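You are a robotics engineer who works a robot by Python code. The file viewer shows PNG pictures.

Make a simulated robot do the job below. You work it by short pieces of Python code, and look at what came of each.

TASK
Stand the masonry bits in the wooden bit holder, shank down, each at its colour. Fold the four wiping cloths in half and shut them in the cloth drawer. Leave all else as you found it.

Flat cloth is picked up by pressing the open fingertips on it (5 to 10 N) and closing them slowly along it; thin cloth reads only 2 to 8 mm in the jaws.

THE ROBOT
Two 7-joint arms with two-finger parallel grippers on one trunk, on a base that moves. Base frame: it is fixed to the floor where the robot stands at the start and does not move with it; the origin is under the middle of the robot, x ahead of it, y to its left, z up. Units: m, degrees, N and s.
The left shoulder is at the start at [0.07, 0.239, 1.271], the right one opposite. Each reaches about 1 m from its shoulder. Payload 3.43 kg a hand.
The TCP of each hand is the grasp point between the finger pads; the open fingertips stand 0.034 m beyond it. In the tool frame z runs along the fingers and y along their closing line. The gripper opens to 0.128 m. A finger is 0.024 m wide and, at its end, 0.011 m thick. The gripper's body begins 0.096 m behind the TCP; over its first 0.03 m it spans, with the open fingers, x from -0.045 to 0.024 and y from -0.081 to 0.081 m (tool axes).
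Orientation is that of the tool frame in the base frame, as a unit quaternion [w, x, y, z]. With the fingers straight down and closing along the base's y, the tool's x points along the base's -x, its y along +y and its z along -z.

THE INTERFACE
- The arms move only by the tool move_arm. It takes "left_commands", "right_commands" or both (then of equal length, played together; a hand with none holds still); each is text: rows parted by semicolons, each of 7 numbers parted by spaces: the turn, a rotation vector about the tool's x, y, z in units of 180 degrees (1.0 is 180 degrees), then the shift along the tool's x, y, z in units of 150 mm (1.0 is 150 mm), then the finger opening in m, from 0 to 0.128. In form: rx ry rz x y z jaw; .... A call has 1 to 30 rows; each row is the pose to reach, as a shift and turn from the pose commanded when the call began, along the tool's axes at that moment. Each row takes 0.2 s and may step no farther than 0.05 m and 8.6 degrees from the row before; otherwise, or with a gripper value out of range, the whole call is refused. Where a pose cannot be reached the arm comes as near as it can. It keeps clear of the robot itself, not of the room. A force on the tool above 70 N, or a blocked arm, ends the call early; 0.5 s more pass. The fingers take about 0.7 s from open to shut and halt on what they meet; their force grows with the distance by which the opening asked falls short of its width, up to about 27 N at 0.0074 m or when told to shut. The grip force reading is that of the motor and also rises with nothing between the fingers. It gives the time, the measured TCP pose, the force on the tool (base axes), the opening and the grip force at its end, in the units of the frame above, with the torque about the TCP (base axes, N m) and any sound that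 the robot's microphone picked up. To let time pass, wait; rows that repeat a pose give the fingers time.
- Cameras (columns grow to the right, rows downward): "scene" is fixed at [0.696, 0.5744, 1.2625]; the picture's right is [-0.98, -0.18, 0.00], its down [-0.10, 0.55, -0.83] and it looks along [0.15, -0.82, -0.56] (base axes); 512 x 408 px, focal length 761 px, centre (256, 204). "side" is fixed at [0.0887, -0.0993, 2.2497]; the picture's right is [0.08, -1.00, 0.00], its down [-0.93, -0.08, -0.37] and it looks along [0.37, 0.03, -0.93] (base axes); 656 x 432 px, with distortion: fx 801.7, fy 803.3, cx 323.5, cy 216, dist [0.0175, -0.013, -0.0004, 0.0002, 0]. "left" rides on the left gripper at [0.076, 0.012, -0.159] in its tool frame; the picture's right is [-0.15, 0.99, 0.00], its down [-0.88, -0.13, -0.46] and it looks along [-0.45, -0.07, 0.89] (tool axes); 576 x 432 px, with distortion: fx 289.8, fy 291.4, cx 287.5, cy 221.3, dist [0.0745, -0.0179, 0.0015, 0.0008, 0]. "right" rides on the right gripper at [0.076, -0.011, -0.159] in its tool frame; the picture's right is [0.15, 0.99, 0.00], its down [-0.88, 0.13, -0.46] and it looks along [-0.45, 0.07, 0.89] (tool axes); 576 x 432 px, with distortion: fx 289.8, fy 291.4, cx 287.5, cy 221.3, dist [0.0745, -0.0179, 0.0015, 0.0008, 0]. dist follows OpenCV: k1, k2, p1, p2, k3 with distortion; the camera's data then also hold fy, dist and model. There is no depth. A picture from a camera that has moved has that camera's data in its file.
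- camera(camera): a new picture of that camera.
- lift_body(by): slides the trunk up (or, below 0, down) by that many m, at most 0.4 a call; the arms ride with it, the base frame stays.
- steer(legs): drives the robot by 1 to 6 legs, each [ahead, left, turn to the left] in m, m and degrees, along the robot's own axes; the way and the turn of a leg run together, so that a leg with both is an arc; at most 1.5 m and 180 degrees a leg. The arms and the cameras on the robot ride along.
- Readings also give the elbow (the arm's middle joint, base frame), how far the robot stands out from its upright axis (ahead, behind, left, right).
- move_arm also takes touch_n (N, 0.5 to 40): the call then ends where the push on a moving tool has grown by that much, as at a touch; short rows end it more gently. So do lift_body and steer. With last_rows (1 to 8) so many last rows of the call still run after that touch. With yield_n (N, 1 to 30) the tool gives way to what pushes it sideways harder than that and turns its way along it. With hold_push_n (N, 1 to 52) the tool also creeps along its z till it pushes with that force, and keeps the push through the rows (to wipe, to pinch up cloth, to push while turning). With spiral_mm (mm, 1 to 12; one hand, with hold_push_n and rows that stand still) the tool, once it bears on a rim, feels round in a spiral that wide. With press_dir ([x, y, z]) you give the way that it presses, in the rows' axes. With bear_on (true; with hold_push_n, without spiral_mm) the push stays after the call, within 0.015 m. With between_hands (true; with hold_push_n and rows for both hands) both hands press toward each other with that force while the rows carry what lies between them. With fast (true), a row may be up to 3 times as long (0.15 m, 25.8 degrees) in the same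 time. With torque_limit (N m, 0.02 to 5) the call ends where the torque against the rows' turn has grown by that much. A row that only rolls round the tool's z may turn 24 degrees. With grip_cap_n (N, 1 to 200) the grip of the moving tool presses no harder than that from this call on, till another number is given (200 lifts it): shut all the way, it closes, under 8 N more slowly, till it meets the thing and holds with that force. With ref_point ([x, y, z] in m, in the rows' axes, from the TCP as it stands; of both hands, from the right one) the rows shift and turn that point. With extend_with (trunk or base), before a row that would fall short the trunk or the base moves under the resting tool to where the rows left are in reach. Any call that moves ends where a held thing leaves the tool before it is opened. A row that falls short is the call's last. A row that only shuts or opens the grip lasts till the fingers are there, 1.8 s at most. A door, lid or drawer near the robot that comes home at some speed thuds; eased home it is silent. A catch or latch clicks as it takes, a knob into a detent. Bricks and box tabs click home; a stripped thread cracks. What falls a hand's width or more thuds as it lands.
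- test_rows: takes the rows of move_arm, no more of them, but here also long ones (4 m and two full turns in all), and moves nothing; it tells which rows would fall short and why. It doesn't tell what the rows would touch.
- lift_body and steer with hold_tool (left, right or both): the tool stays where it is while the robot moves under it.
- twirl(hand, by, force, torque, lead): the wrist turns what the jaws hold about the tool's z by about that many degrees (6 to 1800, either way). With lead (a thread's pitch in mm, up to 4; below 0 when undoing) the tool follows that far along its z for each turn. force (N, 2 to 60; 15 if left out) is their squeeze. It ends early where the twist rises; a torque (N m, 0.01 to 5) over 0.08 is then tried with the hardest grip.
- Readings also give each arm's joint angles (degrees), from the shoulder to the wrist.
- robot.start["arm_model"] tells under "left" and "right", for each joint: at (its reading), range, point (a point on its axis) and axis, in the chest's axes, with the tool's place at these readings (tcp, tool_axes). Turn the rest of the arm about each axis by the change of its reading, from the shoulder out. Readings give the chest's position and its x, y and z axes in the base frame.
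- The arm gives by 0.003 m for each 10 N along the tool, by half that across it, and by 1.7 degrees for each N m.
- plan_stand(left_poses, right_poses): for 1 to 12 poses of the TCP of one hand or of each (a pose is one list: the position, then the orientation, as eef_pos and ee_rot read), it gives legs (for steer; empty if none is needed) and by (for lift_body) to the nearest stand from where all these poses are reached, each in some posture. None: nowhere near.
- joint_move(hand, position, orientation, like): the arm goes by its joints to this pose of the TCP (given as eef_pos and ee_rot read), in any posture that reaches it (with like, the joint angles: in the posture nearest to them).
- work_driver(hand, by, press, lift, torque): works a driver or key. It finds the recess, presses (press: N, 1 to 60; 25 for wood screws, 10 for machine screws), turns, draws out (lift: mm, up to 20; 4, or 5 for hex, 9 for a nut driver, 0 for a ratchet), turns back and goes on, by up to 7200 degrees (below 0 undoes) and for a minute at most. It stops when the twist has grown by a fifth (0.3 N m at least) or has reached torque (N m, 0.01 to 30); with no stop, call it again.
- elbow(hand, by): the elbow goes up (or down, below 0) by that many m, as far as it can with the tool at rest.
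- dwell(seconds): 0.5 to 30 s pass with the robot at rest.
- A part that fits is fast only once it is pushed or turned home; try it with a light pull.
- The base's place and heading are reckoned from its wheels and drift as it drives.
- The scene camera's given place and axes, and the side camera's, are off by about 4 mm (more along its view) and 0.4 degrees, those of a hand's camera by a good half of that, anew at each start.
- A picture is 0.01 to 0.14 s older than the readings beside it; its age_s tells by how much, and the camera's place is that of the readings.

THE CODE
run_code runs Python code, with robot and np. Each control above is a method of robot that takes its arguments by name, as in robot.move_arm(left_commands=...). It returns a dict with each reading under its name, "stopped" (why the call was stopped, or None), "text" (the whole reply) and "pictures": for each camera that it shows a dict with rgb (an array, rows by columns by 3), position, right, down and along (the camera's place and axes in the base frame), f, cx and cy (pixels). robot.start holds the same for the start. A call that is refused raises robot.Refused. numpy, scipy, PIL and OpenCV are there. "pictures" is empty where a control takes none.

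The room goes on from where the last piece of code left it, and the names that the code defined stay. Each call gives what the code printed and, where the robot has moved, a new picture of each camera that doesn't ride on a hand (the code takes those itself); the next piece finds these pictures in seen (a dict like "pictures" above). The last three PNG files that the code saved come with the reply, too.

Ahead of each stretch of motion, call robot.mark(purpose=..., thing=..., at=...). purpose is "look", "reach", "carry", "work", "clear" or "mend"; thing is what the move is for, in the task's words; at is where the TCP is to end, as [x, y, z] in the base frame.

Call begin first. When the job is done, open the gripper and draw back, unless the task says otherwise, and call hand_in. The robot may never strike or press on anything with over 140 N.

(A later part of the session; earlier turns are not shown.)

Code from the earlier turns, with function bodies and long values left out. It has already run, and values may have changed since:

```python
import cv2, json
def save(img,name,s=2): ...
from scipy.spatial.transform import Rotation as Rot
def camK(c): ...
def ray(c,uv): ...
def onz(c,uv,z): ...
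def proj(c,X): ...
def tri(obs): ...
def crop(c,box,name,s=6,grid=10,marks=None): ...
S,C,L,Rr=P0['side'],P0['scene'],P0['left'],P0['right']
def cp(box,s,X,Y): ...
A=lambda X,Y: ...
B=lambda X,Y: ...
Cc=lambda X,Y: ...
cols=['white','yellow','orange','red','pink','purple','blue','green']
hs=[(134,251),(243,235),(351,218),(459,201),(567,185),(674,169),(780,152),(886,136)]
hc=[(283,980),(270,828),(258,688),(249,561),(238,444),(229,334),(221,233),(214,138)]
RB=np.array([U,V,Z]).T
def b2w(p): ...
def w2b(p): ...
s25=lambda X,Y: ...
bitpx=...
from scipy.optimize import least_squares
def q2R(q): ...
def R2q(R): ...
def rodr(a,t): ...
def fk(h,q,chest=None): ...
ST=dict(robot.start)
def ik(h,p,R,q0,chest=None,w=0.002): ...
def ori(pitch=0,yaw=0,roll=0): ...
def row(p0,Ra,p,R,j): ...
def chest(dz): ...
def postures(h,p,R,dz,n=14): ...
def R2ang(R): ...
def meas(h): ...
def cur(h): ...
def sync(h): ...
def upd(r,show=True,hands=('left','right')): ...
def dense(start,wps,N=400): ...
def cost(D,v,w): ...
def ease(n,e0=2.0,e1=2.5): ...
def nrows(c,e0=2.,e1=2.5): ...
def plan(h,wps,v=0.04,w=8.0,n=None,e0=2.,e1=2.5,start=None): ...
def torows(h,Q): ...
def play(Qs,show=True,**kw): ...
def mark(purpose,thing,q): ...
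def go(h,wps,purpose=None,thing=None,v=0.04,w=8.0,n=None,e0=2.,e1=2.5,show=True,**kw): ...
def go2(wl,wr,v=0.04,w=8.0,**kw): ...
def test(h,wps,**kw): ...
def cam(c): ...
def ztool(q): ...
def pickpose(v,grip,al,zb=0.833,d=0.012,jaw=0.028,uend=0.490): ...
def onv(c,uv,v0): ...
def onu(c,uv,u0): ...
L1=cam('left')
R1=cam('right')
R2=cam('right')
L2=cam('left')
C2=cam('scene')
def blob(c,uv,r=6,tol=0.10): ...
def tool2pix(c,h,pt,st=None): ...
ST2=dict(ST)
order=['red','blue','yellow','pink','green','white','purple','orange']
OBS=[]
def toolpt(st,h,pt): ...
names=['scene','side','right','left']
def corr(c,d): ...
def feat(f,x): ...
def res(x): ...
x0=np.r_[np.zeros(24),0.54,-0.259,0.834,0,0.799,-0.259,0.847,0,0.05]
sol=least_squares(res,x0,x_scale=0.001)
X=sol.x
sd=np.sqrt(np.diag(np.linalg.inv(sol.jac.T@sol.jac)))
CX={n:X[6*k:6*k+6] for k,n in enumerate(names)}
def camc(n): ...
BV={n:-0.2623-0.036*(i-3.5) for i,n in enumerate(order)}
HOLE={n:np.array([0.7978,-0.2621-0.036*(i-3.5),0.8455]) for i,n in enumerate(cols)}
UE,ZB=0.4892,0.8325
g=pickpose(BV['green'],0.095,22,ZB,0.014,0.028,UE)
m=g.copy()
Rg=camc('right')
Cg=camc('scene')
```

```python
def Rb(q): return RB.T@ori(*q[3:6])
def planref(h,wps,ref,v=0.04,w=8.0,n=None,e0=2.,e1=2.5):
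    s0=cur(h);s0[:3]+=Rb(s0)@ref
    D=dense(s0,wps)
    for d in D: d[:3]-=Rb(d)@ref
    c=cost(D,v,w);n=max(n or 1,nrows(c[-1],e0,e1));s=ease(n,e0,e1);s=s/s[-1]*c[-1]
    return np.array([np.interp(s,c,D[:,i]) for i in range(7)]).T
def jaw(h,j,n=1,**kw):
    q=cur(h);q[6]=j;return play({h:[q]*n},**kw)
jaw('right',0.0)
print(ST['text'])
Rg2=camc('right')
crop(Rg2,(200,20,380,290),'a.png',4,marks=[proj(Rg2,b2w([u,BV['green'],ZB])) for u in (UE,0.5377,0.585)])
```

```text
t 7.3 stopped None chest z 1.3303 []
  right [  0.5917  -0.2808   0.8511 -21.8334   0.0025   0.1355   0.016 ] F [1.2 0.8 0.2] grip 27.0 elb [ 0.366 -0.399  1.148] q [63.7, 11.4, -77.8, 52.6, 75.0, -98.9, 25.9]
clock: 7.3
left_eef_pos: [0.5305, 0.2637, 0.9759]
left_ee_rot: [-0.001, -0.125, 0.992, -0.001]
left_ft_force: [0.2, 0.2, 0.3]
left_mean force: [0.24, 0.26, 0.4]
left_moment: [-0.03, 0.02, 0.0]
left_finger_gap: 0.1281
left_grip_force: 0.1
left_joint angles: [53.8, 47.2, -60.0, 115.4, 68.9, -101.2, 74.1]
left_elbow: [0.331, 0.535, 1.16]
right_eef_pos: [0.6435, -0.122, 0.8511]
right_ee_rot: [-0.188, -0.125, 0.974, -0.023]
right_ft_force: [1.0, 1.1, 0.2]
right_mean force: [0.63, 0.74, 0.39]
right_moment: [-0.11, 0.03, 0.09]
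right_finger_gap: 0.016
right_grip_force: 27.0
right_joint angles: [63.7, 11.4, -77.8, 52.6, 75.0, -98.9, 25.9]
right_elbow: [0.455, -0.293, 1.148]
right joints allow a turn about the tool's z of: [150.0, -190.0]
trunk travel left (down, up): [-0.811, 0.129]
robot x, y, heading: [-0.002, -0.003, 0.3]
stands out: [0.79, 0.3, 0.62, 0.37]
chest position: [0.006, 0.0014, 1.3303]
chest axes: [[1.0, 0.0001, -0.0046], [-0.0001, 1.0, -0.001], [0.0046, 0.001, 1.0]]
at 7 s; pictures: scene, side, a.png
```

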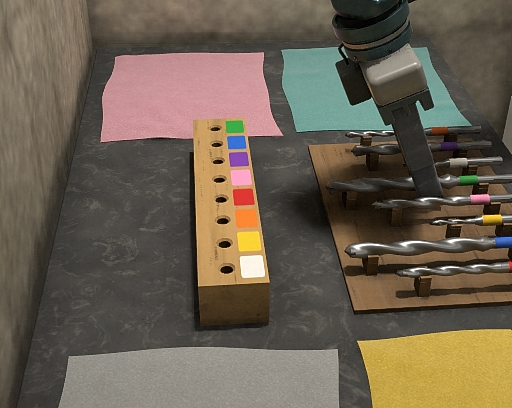

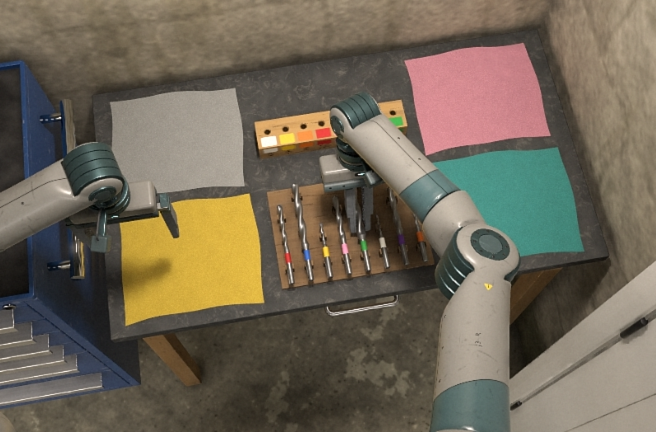

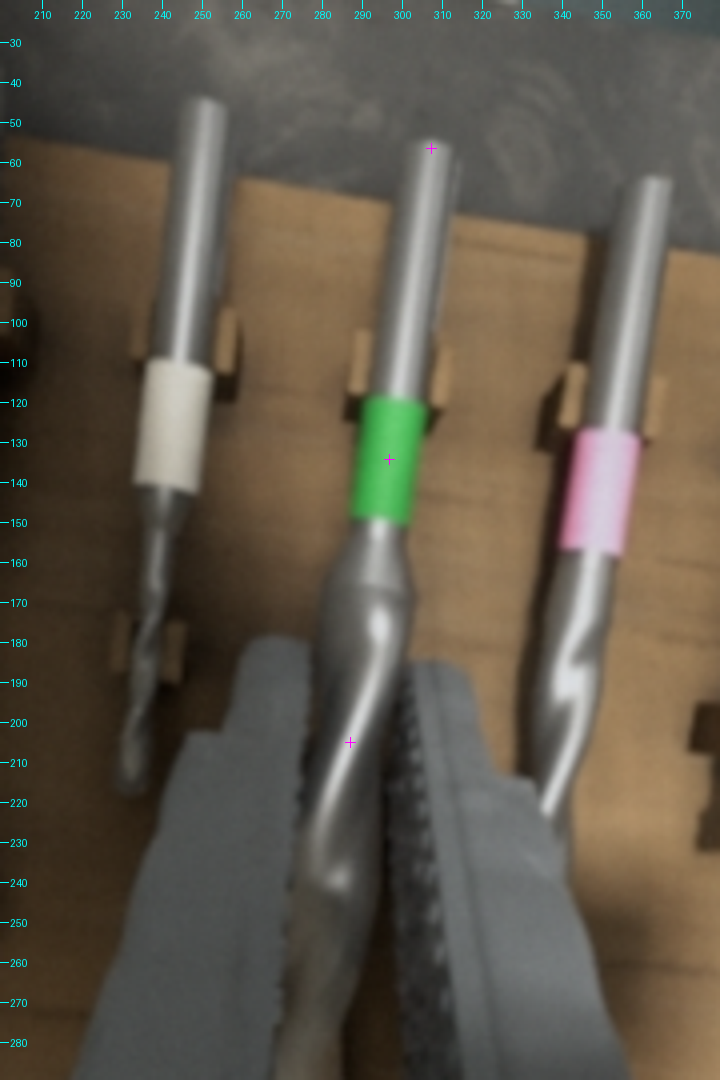

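```python
def carry(n,al,hov=0.008,off=(0,0)):
    global eref
    q=meas('right');E=np.array([UE,q[1],ZB])
    eref=Rb(q).T@(E-q[:3]);eref[1]=0
    sync('right');H=HOLE[n]+[off[0],off[1],0];p=90+q[3]
    wps=[[UE,E[1],0.88,-al,0,0,0],[0.56,E[1],0.905,-al+18,0,0,0],[0.72,H[1],0.90,p-12,0,0,0],[H[0],H[1],0.885,p,0,0,0],[H[0],H[1],H[2]+hov,p,0,0,0]]
    return planref('right',wps,eref,v=0.04,w=7.5)
Q=carry('green',22)
for q in Q: print(q[:4].round(3),(q[:3]+Rb(q)@eref).round(3),(q[:3]+Rb(q)@np.array([0.076,0,-0.159])).round(3))
t=robot.test_rows(right_commands=torows('right',Q))['text'];print(t)
if 'every row' in t:
    mark('carry','green masonry bit',Q[-1]);play({'right':Q})
    Rh=camc('right');Ch=camc('scene')
    q=meas('right');E=q[:3]+Rb(q)@eref;print(E,HOLE['green'])
    save(Rh['rgb'],'right.png',2)
    crop(Ch,(170,0,290,170),'c.png',7,marks=[proj(Ch,b2w(HOLE['green']+[0,0,dz])) for dz in(0,0.008,0.05,0.1)])
```

```text
[  0.593  -0.281   0.866 -21.635] [ 0.49  -0.281  0.847] [ 0.581 -0.281  1.042]
[  0.602  -0.281   0.899 -19.021] [ 0.501 -0.281  0.875] [ 0.582 -0.281  1.074]
[  0.624  -0.281   0.928 -12.571] [ 0.526 -0.281  0.893] [ 0.585 -0.281  1.1  ]
[ 0.644 -0.286  0.946 -5.43 ] [ 0.551 -0.286  0.899] [ 0.583 -0.286  1.111]
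[ 0.659 -0.295  0.959  1.711] [ 0.572 -0.295  0.901] [ 0.578 -0.295  1.116]
[ 0.672 -0.305  0.971  8.852] [ 0.593 -0.305  0.903] [ 0.572 -0.305  1.116]
[ 0.682 -0.317  0.98  15.993] [ 0.613 -0.317  0.903] [ 0.566 -0.317  1.112]
[ 0.692 -0.329  0.988 23.134] [ 0.632 -0.329  0.903] [ 0.559 -0.329  1.105]
[ 0.7   -0.342  0.994 30.276] [ 0.651 -0.342  0.902] [ 0.554 -0.342  1.093]
[ 0.708 -0.354  0.999 37.417] [ 0.671 -0.354  0.901] [ 0.551 -0.354  1.079]
[ 0.716 -0.366  1.001 44.558] [ 0.692 -0.366  0.9  ] [ 0.55  -0.366  1.061]
[ 0.726 -0.377  1.002 51.699] [ 0.715 -0.377  0.898] [ 0.554 -0.377  1.041]
[ 0.74  -0.386  0.999 58.84 ] [ 0.742 -0.386  0.895] [ 0.565 -0.386  1.017]
[ 0.768 -0.388  0.987 65.817] [ 0.783 -0.388  0.884] [ 0.592 -0.388  0.983]
[ 0.779 -0.388  0.965 68.026] [ 0.797 -0.388  0.863] [ 0.603 -0.388  0.954]
[ 0.779 -0.388  0.956 68.167] [ 0.798 -0.388  0.854] [ 0.603 -0.388  0.945]
every row is in reach
t 11.8 stopped None chest z 1.3302 []
  right [ 0.7792 -0.3878  0.9565 68.2161  0.0268  0.0544  0.016 ] F [-2.1  0.7  0.3] grip 26.9 elb [ 0.243 -0.511  1.085] q [47.8, 30.6, -61.8, 79.6, 2.5, -31.4, 57.9]
[ 0.7978 -0.3877  0.854 ] [ 0.7978 -0.3881  0.8455]
at 12 s; pictures: scene, side, right.png, c.png
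```

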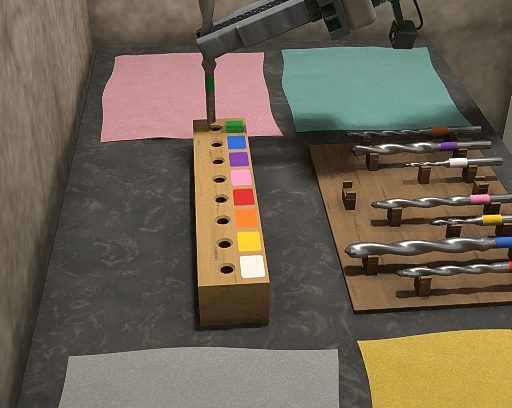

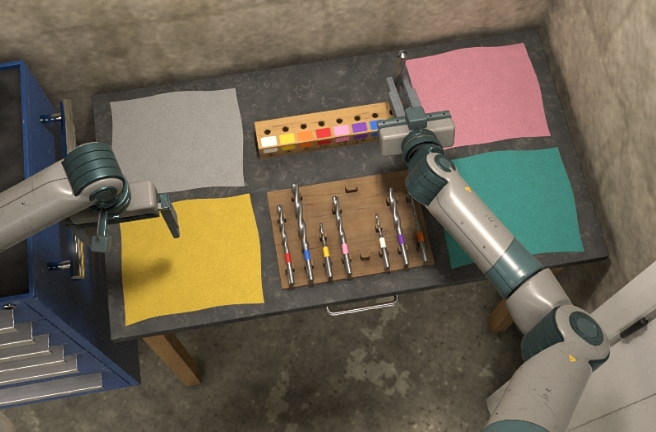

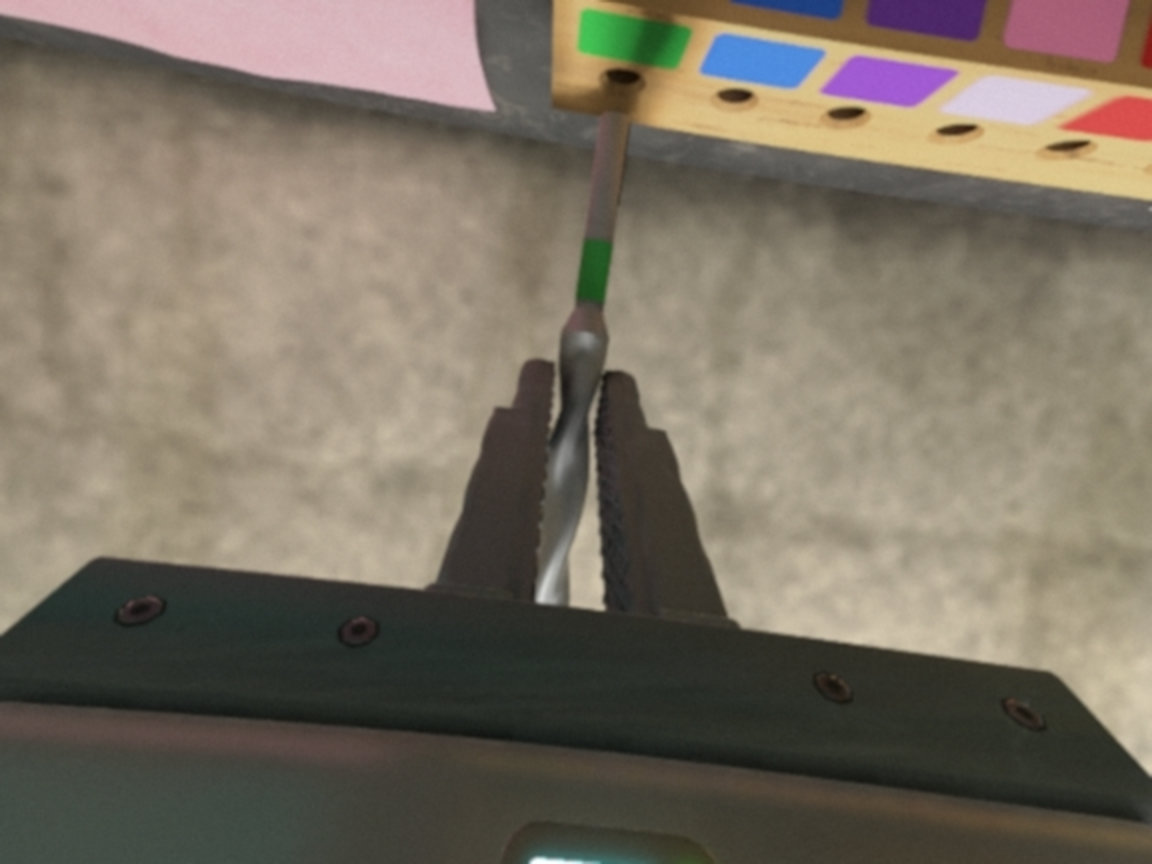

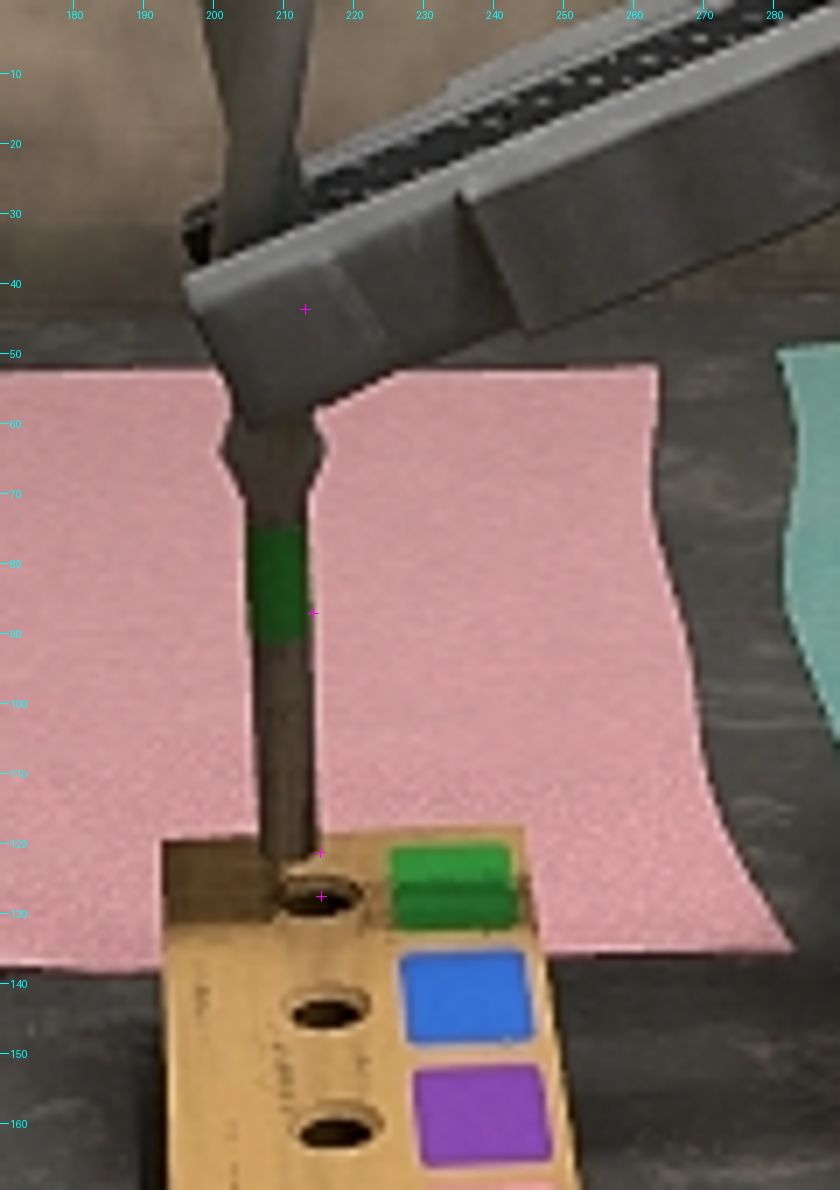

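```python
crop(Rh,(270,20,400,170),'a.png',8,marks=[proj(Rh,b2w(HOLE[n])) for n in('green','blue')]+[proj(Rh,b2w(E+[0,0,dz])) for dz in (0,0.0485)])
crop(Ch,(195,65,240,140),'b.png',14)
gb=blob(Rh,(297,135),20,0.1);gs=blob(Ch,(209,83),12,0.1)
print(gb,gs,blob(Rg2,(296,134),20,0.1))
print('band',w2b(tri([(Rh,gb),(Ch,gs)])[0]),tri([(Rh,gb),(Ch,gs)])[1])
for n,p,b in zip(cols[::-1],[(622,77),(735,98),(846,116),(957,133),(1067,149)],hc[::-1]):
    t=tri([(Rh,(p[0]/2-.25,p[1]/2-.25)),(Ch,B(*b))]);print(n,w2b(t[0]),t[1])
```

```text
[296.8503 134.6048] [209.4598  82.9425] [296.4691 133.951 ]
band [ 0.8031 -0.3871  0.9018] [0.0007, 0.0007]
green [ 0.7977 -0.3879  0.845 ] [0.0007, 0.0007]
blue [ 0.7977 -0.351   0.8454] [0.0007, 0.0007]
purple [ 0.7976 -0.3146  0.8456] [0.0009, 0.0009]
pink [ 0.7974 -0.2781  0.8458] [0.0009, 0.0009]
red [ 0.7971 -0.2422  0.846 ] [0.0009, 0.0009]
at 12 s; pictures: a.png, b.png
```

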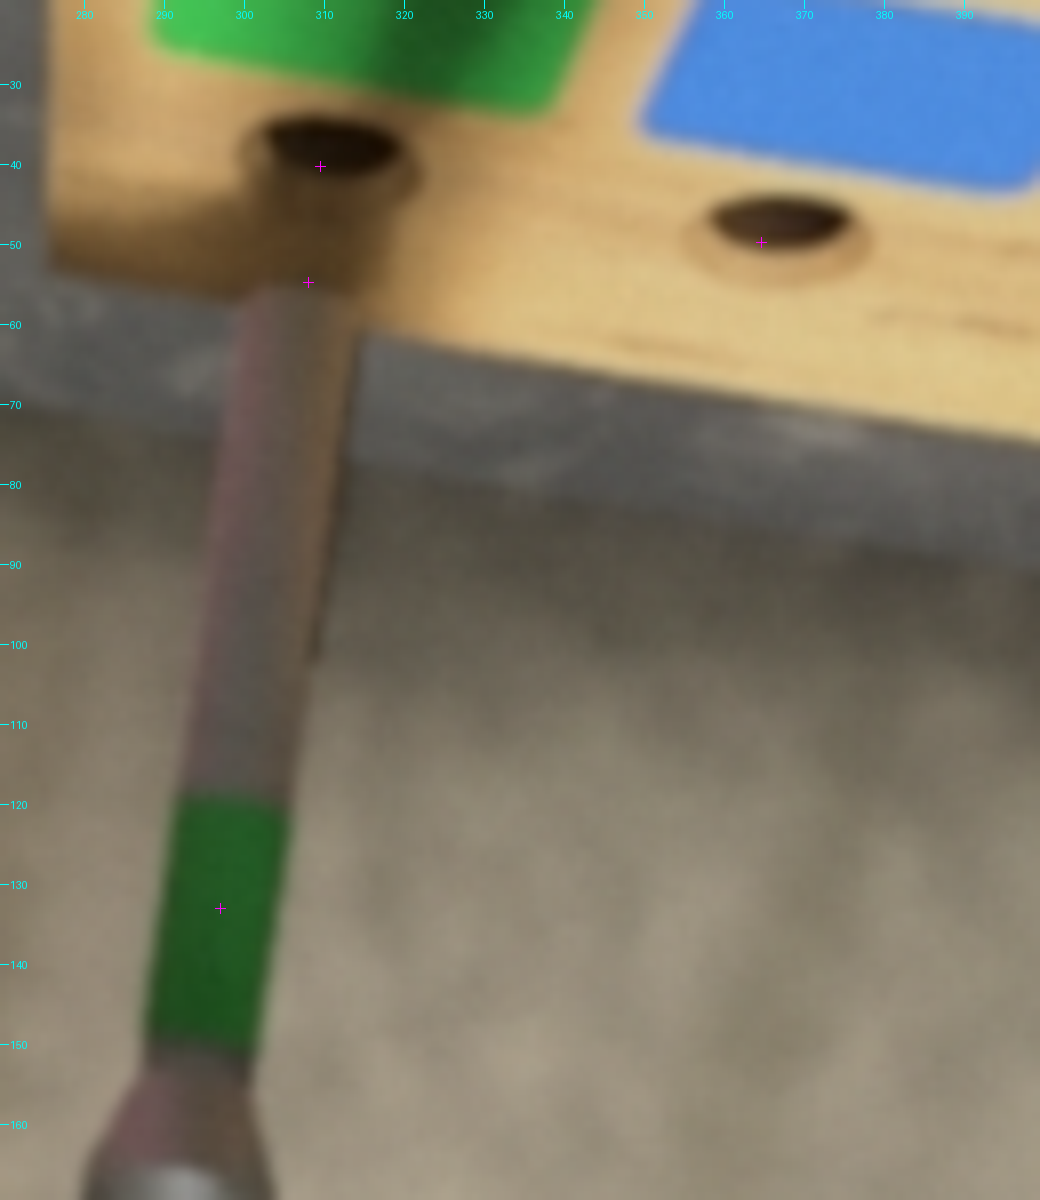

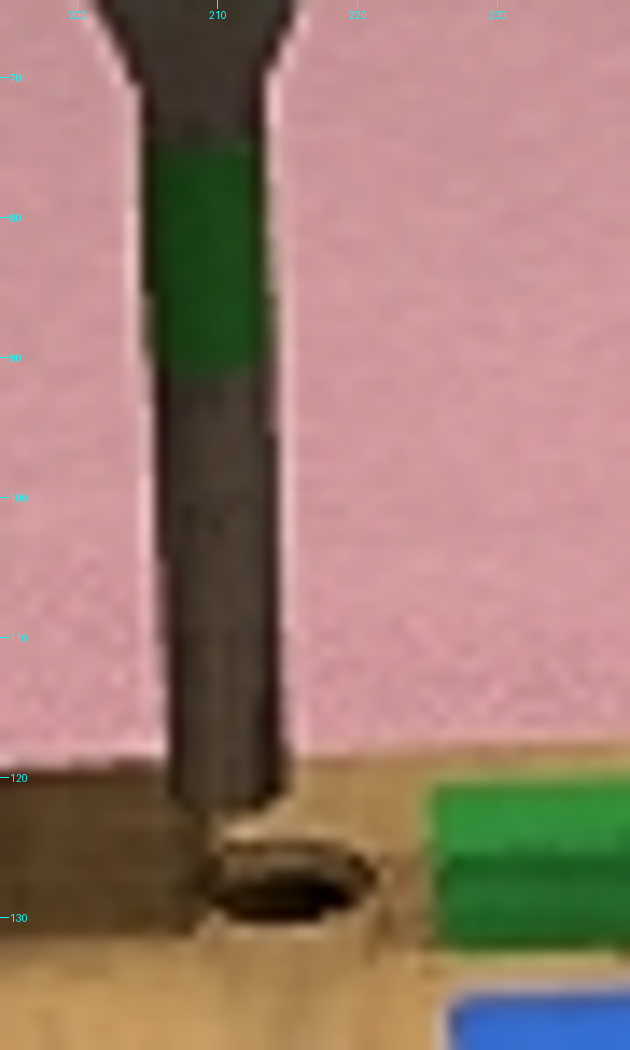

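```python
def raw(c,n):
    d=CX[n];K,dd,R,p=camK(c);R1_=Rot.from_rotvec(-d[3:]).as_matrix()@R
    o=dict(c);o['position']=p-R1_.T@d[:3];o['right'],o['down'],o['along']=R1_;return o
Rg2r,Rhr,Chr=raw(Rg2,'right'),raw(Rh,'right'),raw(Ch,'scene')
for n,p in [('green',(296,134)),('white',(241,126)),('pink',(349,142))]:
    b=blob(Rg2,p,22,0.1 if n!='white' else 0.035) if n=='green' else {'white':cp((200,20),4,173,426),'pink':cp((200,20),4,599,492)}[n]
    OBS.append(('right',Rg2r,('band',n),b,0.6))
OBS.append(('right',Rhr,('hole','green'),(310.8,39.8),0.6));OBS.append(('right',Rhr,('hole','blue'),(367.1,49.3),0.6))
for n,p in [('purple',(846,118)),('pink',(957,135)),('red',(1066,151))]: OBS.append(('right',Rhr,('hole',n),(p[0]/2-.25,p[1]/2-.25),0.8))
qp=np.array([0.5917,-0.2808,0.8511,-21.8334,0.0025,0.1355]);qh=meas('right')
feat0=feat
def feat(f,x):
    if f[0]=='held':
        b=w2b(feat0(('band',f[1]),x));return b2w(f[3][:3]+Rb(f[3])@(Rb(f[2]).T@(b-f[2][:3]))+x[33:36])
    return feat0(f,x)
OBS.append(('scene',Chr,('held','green',qp,qh),gs,0.3));OBS.append(('right',Rhr,('held','green',qp,qh),gb,0.6))
res0=res
def res(x): return np.r_[res0(x),x[33:36]/0.001]
sol=least_squares(res,np.r_[X,0,0,0],x_scale=0.001);X=sol.x
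sd=np.sqrt(np.diag(np.linalg.inv(sol.jac.T@sol.jac)))
print(sol.cost,len(sol.fun));print(X[:24].reshape(4,6));print(X[24:],sd[24:])
for o,rr in zip(OBS,sol.fun[:2*len(OBS)].reshape(-1,2)):
    if abs(rr).max()>1.5: print(o[0],o[2][:2],rr)
```

```text
27.72344726971237 159
[[ 0.0046  0.0032  0.0117 -0.0007 -0.0045  0.0017]
 [ 0.0011  0.0013 -0.0056  0.0022 -0.0019  0.0025]
 [ 0.     -0.0028 -0.0014 -0.0035 -0.0011  0.0039]
 [-0.0026  0.0005  0.0018  0.0012  0.0022 -0.0008]]
[ 0.5357 -0.2626  0.831   0.0005  0.7954 -0.2619  0.8452  0.001   0.0485  0.0011 -0.      0.0002] [0.0006 0.0003 0.0004 0.0017 0.0006 0.0004 0.0006 0.0022 0.0003 0.0006 0.0004 0.0004]
right ('band', 'red') [ 0.9607 -1.827 ]
right ('tipmid', array([ 0.6232, -0.1228,  0.884 ])) [-0.3304  1.8311]
at 12 s; pictures: none, as the robot has not moved
```

```python
CX={n:X[6*k:6*k+6] for k,n in enumerate(names)}
BV={n:-0.2626-0.036*(i-3.5) for i,n in enumerate(order)}
HOLE={n:np.array([0.7943,-0.2611-0.036*(i-3.5),0.8452]) for i,n in enumerate(cols)}
UE,ZB=0.4872,0.831
eref=Rb(qp).T@(np.array([UE,qp[1],ZB])-qp[:3]);eref[1]=0
def insert(n,depth=0.044,touch=7,corr_=(0,0)):
    sync('right');q=cur('right');E=q[:3]+Rb(q)@eref;H=HOLE[n]+[corr_[0],corr_[1],0]
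    zs=[min(E[2]-0.001,H[2]+0.005),H[2]+0.002]+list(H[2]-np.arange(0.003,depth+0.004,0.005))
    Q=[np.r_[q[:3]+np.array([H[0],H[1],z])-E,q[3:]] for z in zs]
    mark('work',n+' masonry bit',Q[-2]);r=play({'right':Q},touch_n=touch)
    q=meas('right');print('end at',q[:3]+Rb(q)@eref,'depth',H[2]-(q[:3]+Rb(q)@eref)[2]);return r
r=insert('green')
print(r['text'][:300])
Rh=camc('right');Ch=camc('scene')
crop(Rh,(230,20,400,220),'a.png',4);crop(Ch,(170,20,290,170),'c.png',5)
```

```text
t 14.9 stopped stopped in row 11 (right hand): the force on the tool changed by as much as was asked; the commanded pose now lies on the row's line, as far along as the tool got chest z 1.3302 []
  right [ 0.7741 -0.3868  0.9136 68.843   0.8567 -0.8784  0.016 ] F [-2.2 -0.6  2.3] grip 27.2 elb [ 0.233 -0.491  1.057] q [43.2, 28.1, -58.5, 75.0, -3.4, -26.8, 58.6]
end at [ 0.7955 -0.3873  0.8093] depth 0.03585293266490863
clock: 14.9
left_eef_pos: [0.5303, 0.2629, 0.976]
left_ee_rot: [-0.001, -0.125, 0.992, -0.001]
left_ft_force: [0.3, 0.1, 0.6]
left_moment: [-0.04, 0.04, 0.0]
left_finger_gap: 0.1281
left_grip_force: 0.0
left_joint angles: [53.8, 47.1, -60.0, 115.3, 68.9, -101.2, 74.0]
left_elbow: [0.3319, 0.534, 1.1
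at 15 s; pictures: scene, side, a.png, c.png
```

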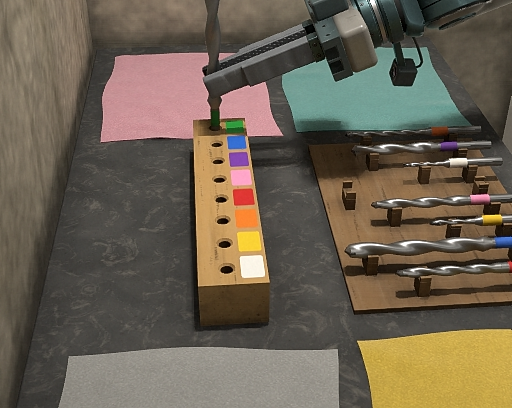

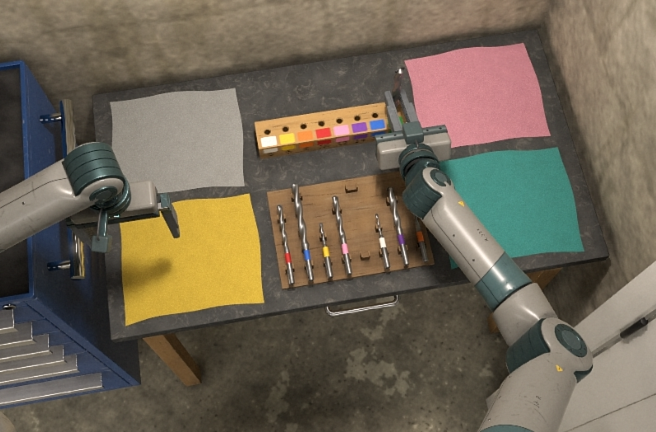

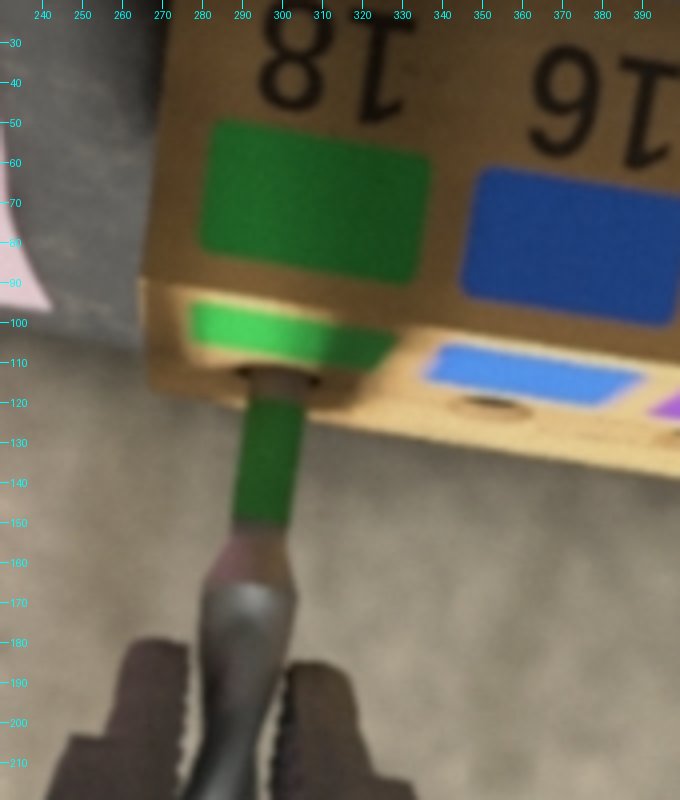

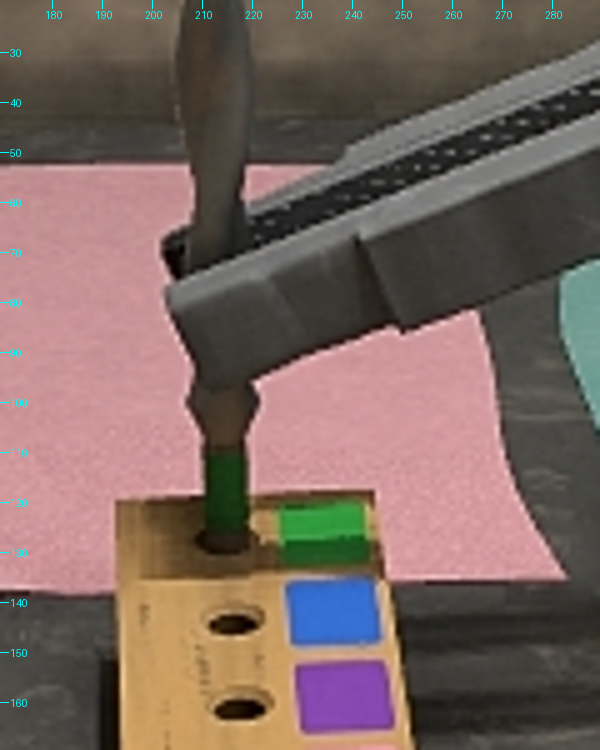

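```python
LEN=dict(green=.2,blue=.2,purple=.16,pink=.16,red=.16,orange=.16,yellow=.11,white=.11)
standing=['green']
def boxpts(x,y,z,s=0.012):
    ax=[np.linspace(a,b,max(2,int(abs(b-a)/s)+2)) for a,b in(x,y,z)]
    G=np.array(np.meshgrid(*ax)).reshape(3,-1).T
    m=np.zeros(len(G),bool)
    for i,a in enumerate(ax): m|=(G[:,i]==a[0])|(G[:,i]==a[-1])
    return G[m]
def handpts(j,h='right'):
    o=[]
    for s in(-1,1):
        o.append(boxpts((-.012,.012),(s*j/2,s*(j/2+.011)),(0,.034),.006));o.append(boxpts((-.014,.014),(s*j/2,s*(j/2+.024)),(-.096,-0.002),.008))
    o.append(boxpts((-.05,.026),(-.081,.081),(-.17,-.096)));o.append(boxpts((-.055,.055),(-.055,.055),(-.29,-.17)))
    y=-.011 if h=='right' else .012
    o.append(boxpts((.06,.11),(y-.018,y+.018),(-.2,-.148)))
    return np.vstack(o)
def clear(Q,held=None,skip=(),h='right'):
    worst=(9,);low=(9,)
    Qd=np.array([np.interp(np.arange(0,len(Q)-.99,.25),np.arange(len(Q)),np.array(Q)[:,i]) for i in range(7)]).T
    for k,q in enumerate(Qd):
        Pp=handpts(max(q[6],0.012 if held else 0),h)
        if held: Pp=np.vstack([Pp,eref+np.outer(np.linspace(0,LEN[held],25),aref)])
        W=q[:3]+Pp@Rb(q).T
        for n in standing:
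            if n in skip: continue
            dz=np.maximum(0,W[:,2]-(0.81+LEN[n]));d=np.sqrt(((W[:,:2]-HOLE[n][:2])**2).sum(1)+dz**2).min()-0.009
            if d<worst[0]: worst=(round(d,4),n,k/4)
    return worst
GR=dict(blue=(0.095,22,0.027),purple=(0.088,22,0.026),pink=(0.088,22,0.024),red=(0.088,22,0.024),orange=(0.088,22,0.022),yellow=(0.058,30,0.024),white=(0.058,30,0.024))
def nextbit(prev,n):
    global g
    gr,al,j=GR[n];sync('right');q=cur('right');jo=ST['right_finger_gap']+0.011
    mark('clear',prev+' masonry bit',q);q[6]=jo;play({'right':[q]},show=False)
    g=pickpose(BV[n],gr,al,ZB,0.014 if al<25 else 0.0125,j,UE)
    p=q[3]
    wps=[[q[0]-0.05,q[1],q[2]+0.02,p,0,0,jo],[0.665,q[1]*.7+.3*g[1],0.955,p-35,0,0,j],[0.615,g[1],0.945,-al+8,0,0,j],[g[0],g[1],0.91,-al,0,0,j],g]
    Q=plan('right',wps,v=0.035,w=7.5,e1=3.5)
    t=robot.test_rows(right_commands=torows('right',Q))['text'];cl_=clear(Q[2:]);print(len(Q),t,cl_)
    assert 'every row' in t and cl_[0]>0.004
    mark('reach',n+' masonry bit',g);play({'right':Q});print('target',g)
    Rg=camc('right')
    crop(Rg,(200,40,380,290),'a.png',4,marks=[proj(Rg,b2w([u,BV[n],ZB])) for u in (UE,UE+.0485,UE+gr)])
nextbit('green','blue')
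```

```text
18 every row is in reach (np.float64(0.0396), 'green', 0.0)
t 20.4 stopped None chest z 1.3303 []
  right [  0.5888  -0.1722   0.851  -22.7359  -0.0523   0.3597   0.0269] F [ 0.1 -0.1  0.6] grip 0.1 elb [ 0.38  -0.328  1.133] q [61.4, 1.8, -74.5, 50.7, 71.5, -101.2, 33.0]
target [  0.5897  -0.1726   0.8495 -22.       0.       0.       0.027 ]
at 20 s; pictures: scene, side, a.png
```

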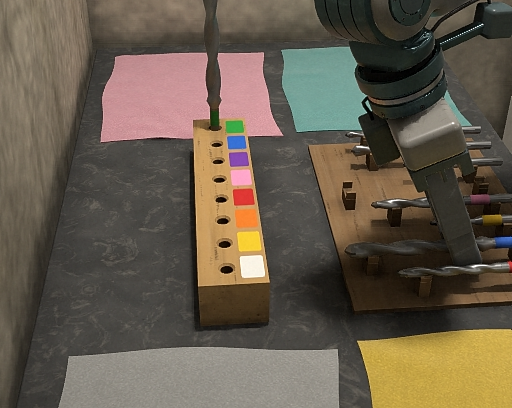

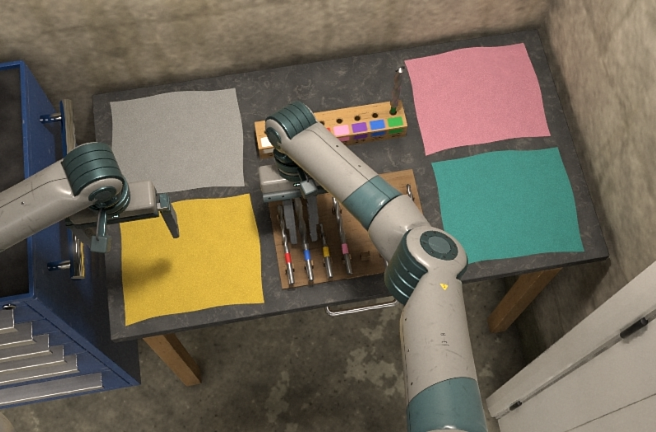

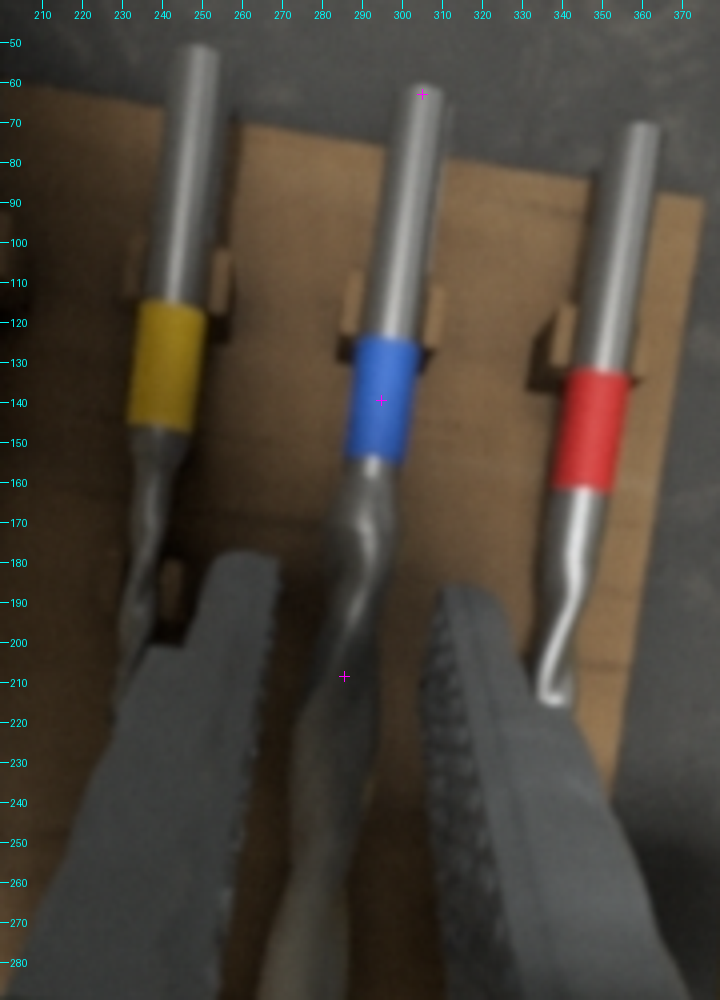

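```python
def takebit(n,hov=0.007):
    global eref,aref,Rh,Ch
    mark('reach',n+' masonry bit',cur('right'));jaw('right',0.0)
    assert ST['right_finger_gap']>0.004
    q=meas('right');al=-q[3];E=np.array([UE,q[1],ZB])
    eref=Rb(q).T@(E-q[:3]);eref[1]=0;aref=Rb(q).T@np.array([1,0,0.])
    sync('right');H=HOLE[n];p=90-al
    wps=[[UE,E[1],0.88,-al,0,0,0],[0.54,E[1]*.7+.3*H[1],0.905,-al+18,0,0,0],[0.68,H[1],0.90,p-15,0,0,0],[H[0],H[1],0.885,p,0,0,0],[H[0],H[1],H[2]+hov,p,0,0,0]]
    Q=planref('right',wps,eref,v=0.04,w=7.5)
    t=robot.test_rows(right_commands=torows('right',Q))['text'];cl_=clear(Q,n);print(len(Q),t,cl_)
    assert 'every row' in t and cl_[0]>0.004
    mark('carry',n+' masonry bit',Q[-1]);play({'right':Q})
    Rh=camc('right');Ch=camc('scene')
    q=meas('right');E=q[:3]+Rb(q)@eref;print('E',E,'H',H)
    Bd=E+Rb(q)@aref*0.0485
    Ht=H+[0.0011,-0.0005,0]
    a=proj(Rh,b2w(Ht));c=proj(Ch,b2w(Ht))
    mk=lambda cc:[proj(cc,b2w(Ht+[0,0,dz])) for dz in(0,0.01,0.03,0.055)]
    crop(Rh,(int(a[0])-45,max(0,int(a[1])-20),int(a[0])+35,int(a[1])+110),'a.png',7,marks=mk(Rh))
    crop(Ch,(int(c[0])-25,int(c[1])-70,int(c[0])+25,int(c[1])+15),'b.png',11,marks=mk(Ch))
takebit('blue')
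```

```text
t 20.9 stopped None chest z 1.3302 []
  right [  0.5892  -0.1723   0.8506 -22.7359  -0.0523   0.3597   0.0141] F [-0.2  0.1  1.1] grip 27.3 elb [ 0.38  -0.328  1.133] q [61.5, 1.7, -74.5, 50.5, 71.4, -101.2, 32.8]
16 every row is in reach (np.float64(0.0081), 'green', 15.0)
t 24.7 stopped None chest z 1.3309 []
  right [ 0.7739 -0.3507  0.9557 67.2348  0.0505  0.2977  0.0141] F [-2.   0.6  0.4] grip 26.9 elb [ 0.248 -0.498  1.077] q [47.2, 28.6, -62.1, 82.4, 1.5, -36.0, 58.2]
E [ 0.7934 -0.3504  0.8537] H [ 0.7943 -0.3511  0.8452]
at 25 s; pictures: scene, side, a.png, b.png
```

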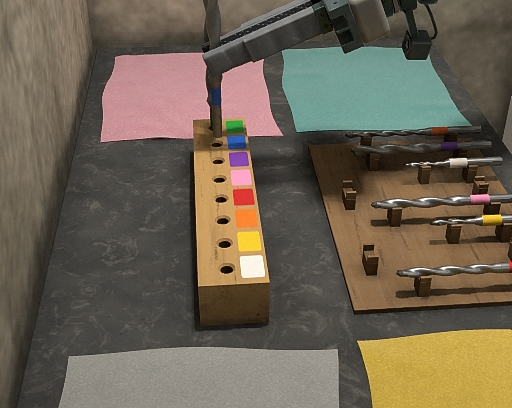

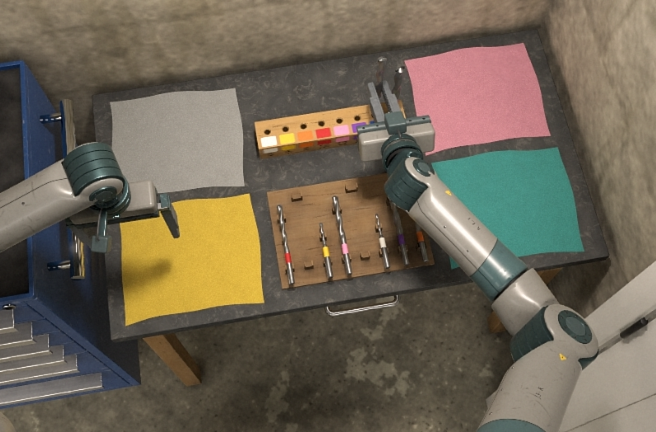

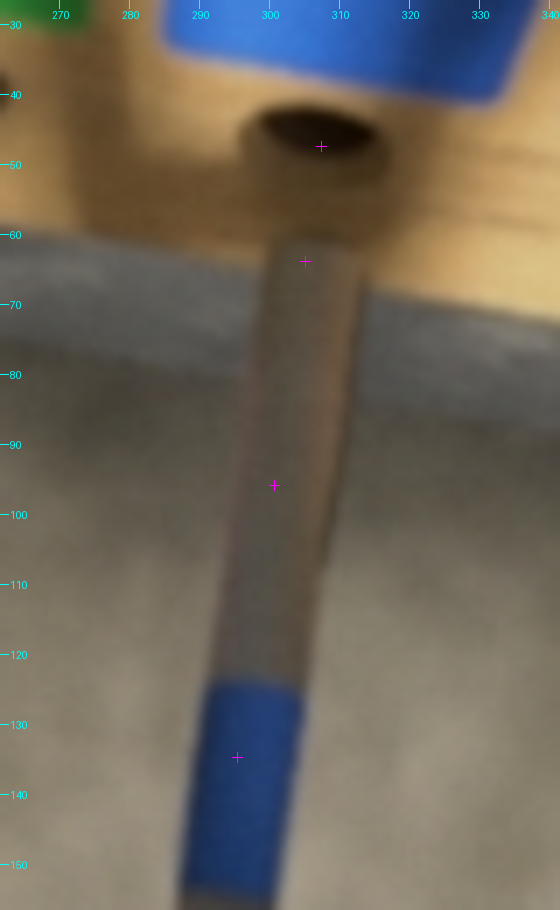

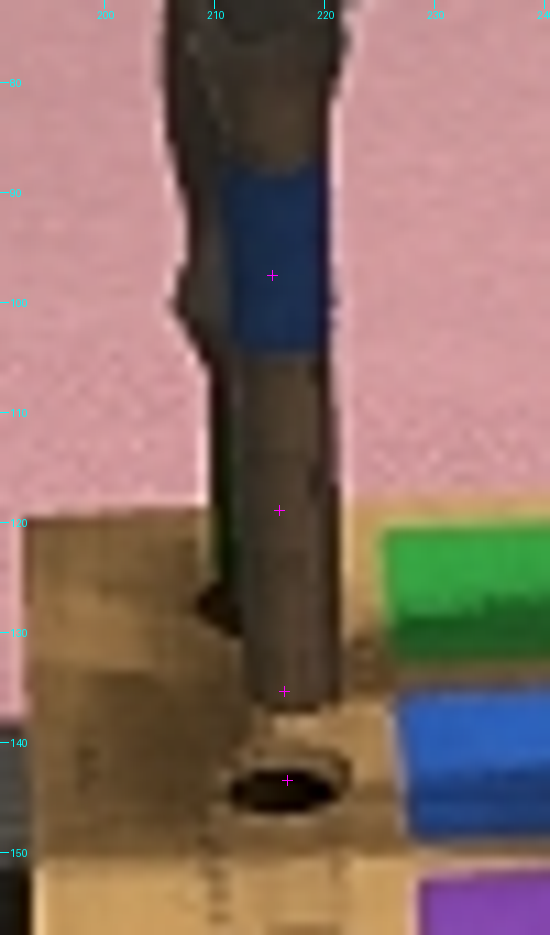

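```python
def insert(n,depth=0.040,touch=6,corr_=(0,0)):
    sync('right');q=cur('right');E=q[:3]+Rb(q)@eref;H=HOLE[n]+[corr_[0],corr_[1],0]
    zs=[H[2]+0.003]+list(H[2]-np.arange(0.002,depth+0.003,0.005))
    Q=[np.r_[q[:3]+np.array([H[0],H[1],z])-E,q[3:]] for z in zs]
    mark('carry',n+' masonry bit',Q[-2]);r=play({'right':Q},touch_n=touch)
    q=meas('right');d=H[2]-(q[:3]+Rb(q)@eref)[2];print('end at',q[:3]+Rb(q)@eref,'depth',d)
    assert d>0.032
    standing.append(n)
def nextbit(prev,n):
    global g
    gr,al,j=GR[n];q=cur('right');jo=ST['right_finger_gap']+0.009
    mark('clear',prev+' masonry bit',q);q[6]=jo;play({'right':[q]},show=False);sync('right');q=cur('right')
    g=pickpose(BV[n],gr,al,ZB,0.014 if al<25 else 0.0125,j,UE)
    p=q[3]
    wps=[[q[0]-0.05,q[1],q[2]+0.02,p,0,0,jo],[0.665,q[1]*.7+.3*g[1],0.955,p-35,0,0,j],[g[0]+0.025,g[1],0.945,-al+8,0,0,j],[g[0],g[1],0.91,-al,0,0,j],g]
    Q=plan('right',wps,v=0.035,w=7.5,e1=3.5)
    t=robot.test_rows(right_commands=torows('right',Q))['text'];cl_=clear(Q[2:]);print(len(Q),t,cl_)
    assert 'every row' in t and cl_[0]>0.004
    mark('reach',n+' masonry bit',g);play({'right':Q});print('target',g)
    Rg=camc('right')
    crop(Rg,(200,40,380,290),'a.png',3,marks=[proj(Rg,b2w([u,BV[n],ZB])) for u in (UE,UE+.0485,UE+gr)])
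insert('blue',corr_=(0,-0.0008))
nextbit('blue','purple')
```

```text
t 27.6 stopped stopped in row 10 (right hand): the force on the tool changed by as much as was asked; the commanded pose now lies on the row's line, as far along as the tool got chest z 1.3312 []
  right [ 0.7755 -0.3523  0.9111 67.5377  0.3203 -0.054   0.0141] F [-1.3  0.   2. ] grip 27.1 elb [ 0.244 -0.479  1.056] q [43.9, 26.0, -60.6, 76.1, -3.9, -30.4, 59.9]
end at [ 0.7956 -0.3522  0.8092] depth 0.035979104065565926
17 every row is in reach (np.float64(0.0431), 'blue', 0.0)
t 32.6 stopped None chest z 1.3305 []
  right [  0.583   -0.3514   0.8504 -22.188   -0.2524   0.0145   0.026 ] F [0.8 0.6 0.2] grip 0.1 elb [ 0.35  -0.437  1.152] q [63.7, 16.9, -77.0, 52.4, 74.6, -99.2, 20.4]
target [  0.5827  -0.3526   0.8495 -22.       0.       0.       0.026 ]
at 33 s; pictures: scene, side, a.png
```

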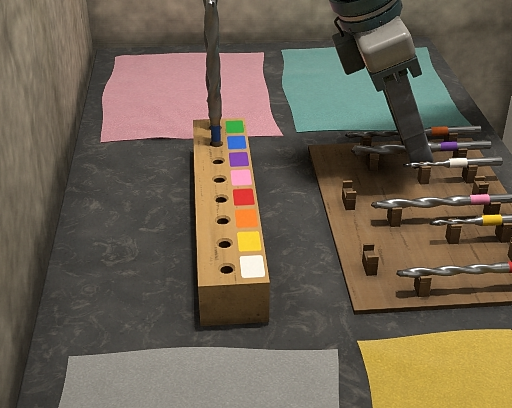

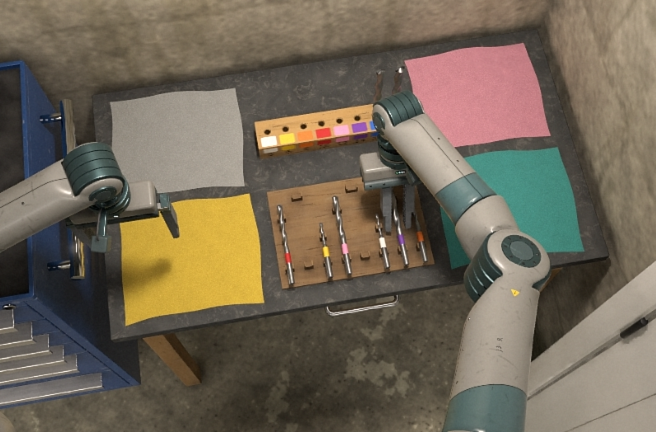

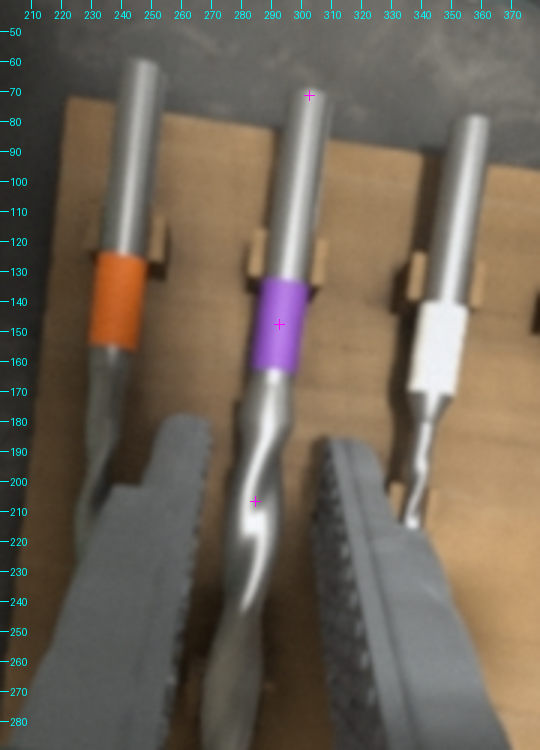

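```python
for n in HOLE: HOLE[n][1]-=0.0005
takebit('purple')
```

```text
t 33.5 stopped None chest z 1.3305 []
  right [  0.5827  -0.352    0.8506 -22.202   -0.276   -0.106    0.012 ] F [-0.2 -0.4  0.9] grip 27.3 elb [ 0.35  -0.437  1.152] q [63.7, 17.0, -77.0, 52.4, 74.6, -99.2, 20.4]
16 every row is in reach (np.float64(0.0082), 'blue', 15.0)
t 37.3 stopped None chest z 1.3301 []
  right [ 0.7748 -0.3154  0.9476 67.8924  0.1697 -0.0067  0.012 ] F [-2.   0.6  0.8] grip 26.6 elb [ 0.259 -0.482  1.072] q [47.6, 26.1, -65.3, 82.5, -4.0, -38.4, 64.1]
E [ 0.7946 -0.3154  0.8521] H [ 0.7943 -0.3156  0.8452]
at 37 s; pictures: scene, side, a.png, b.png
```

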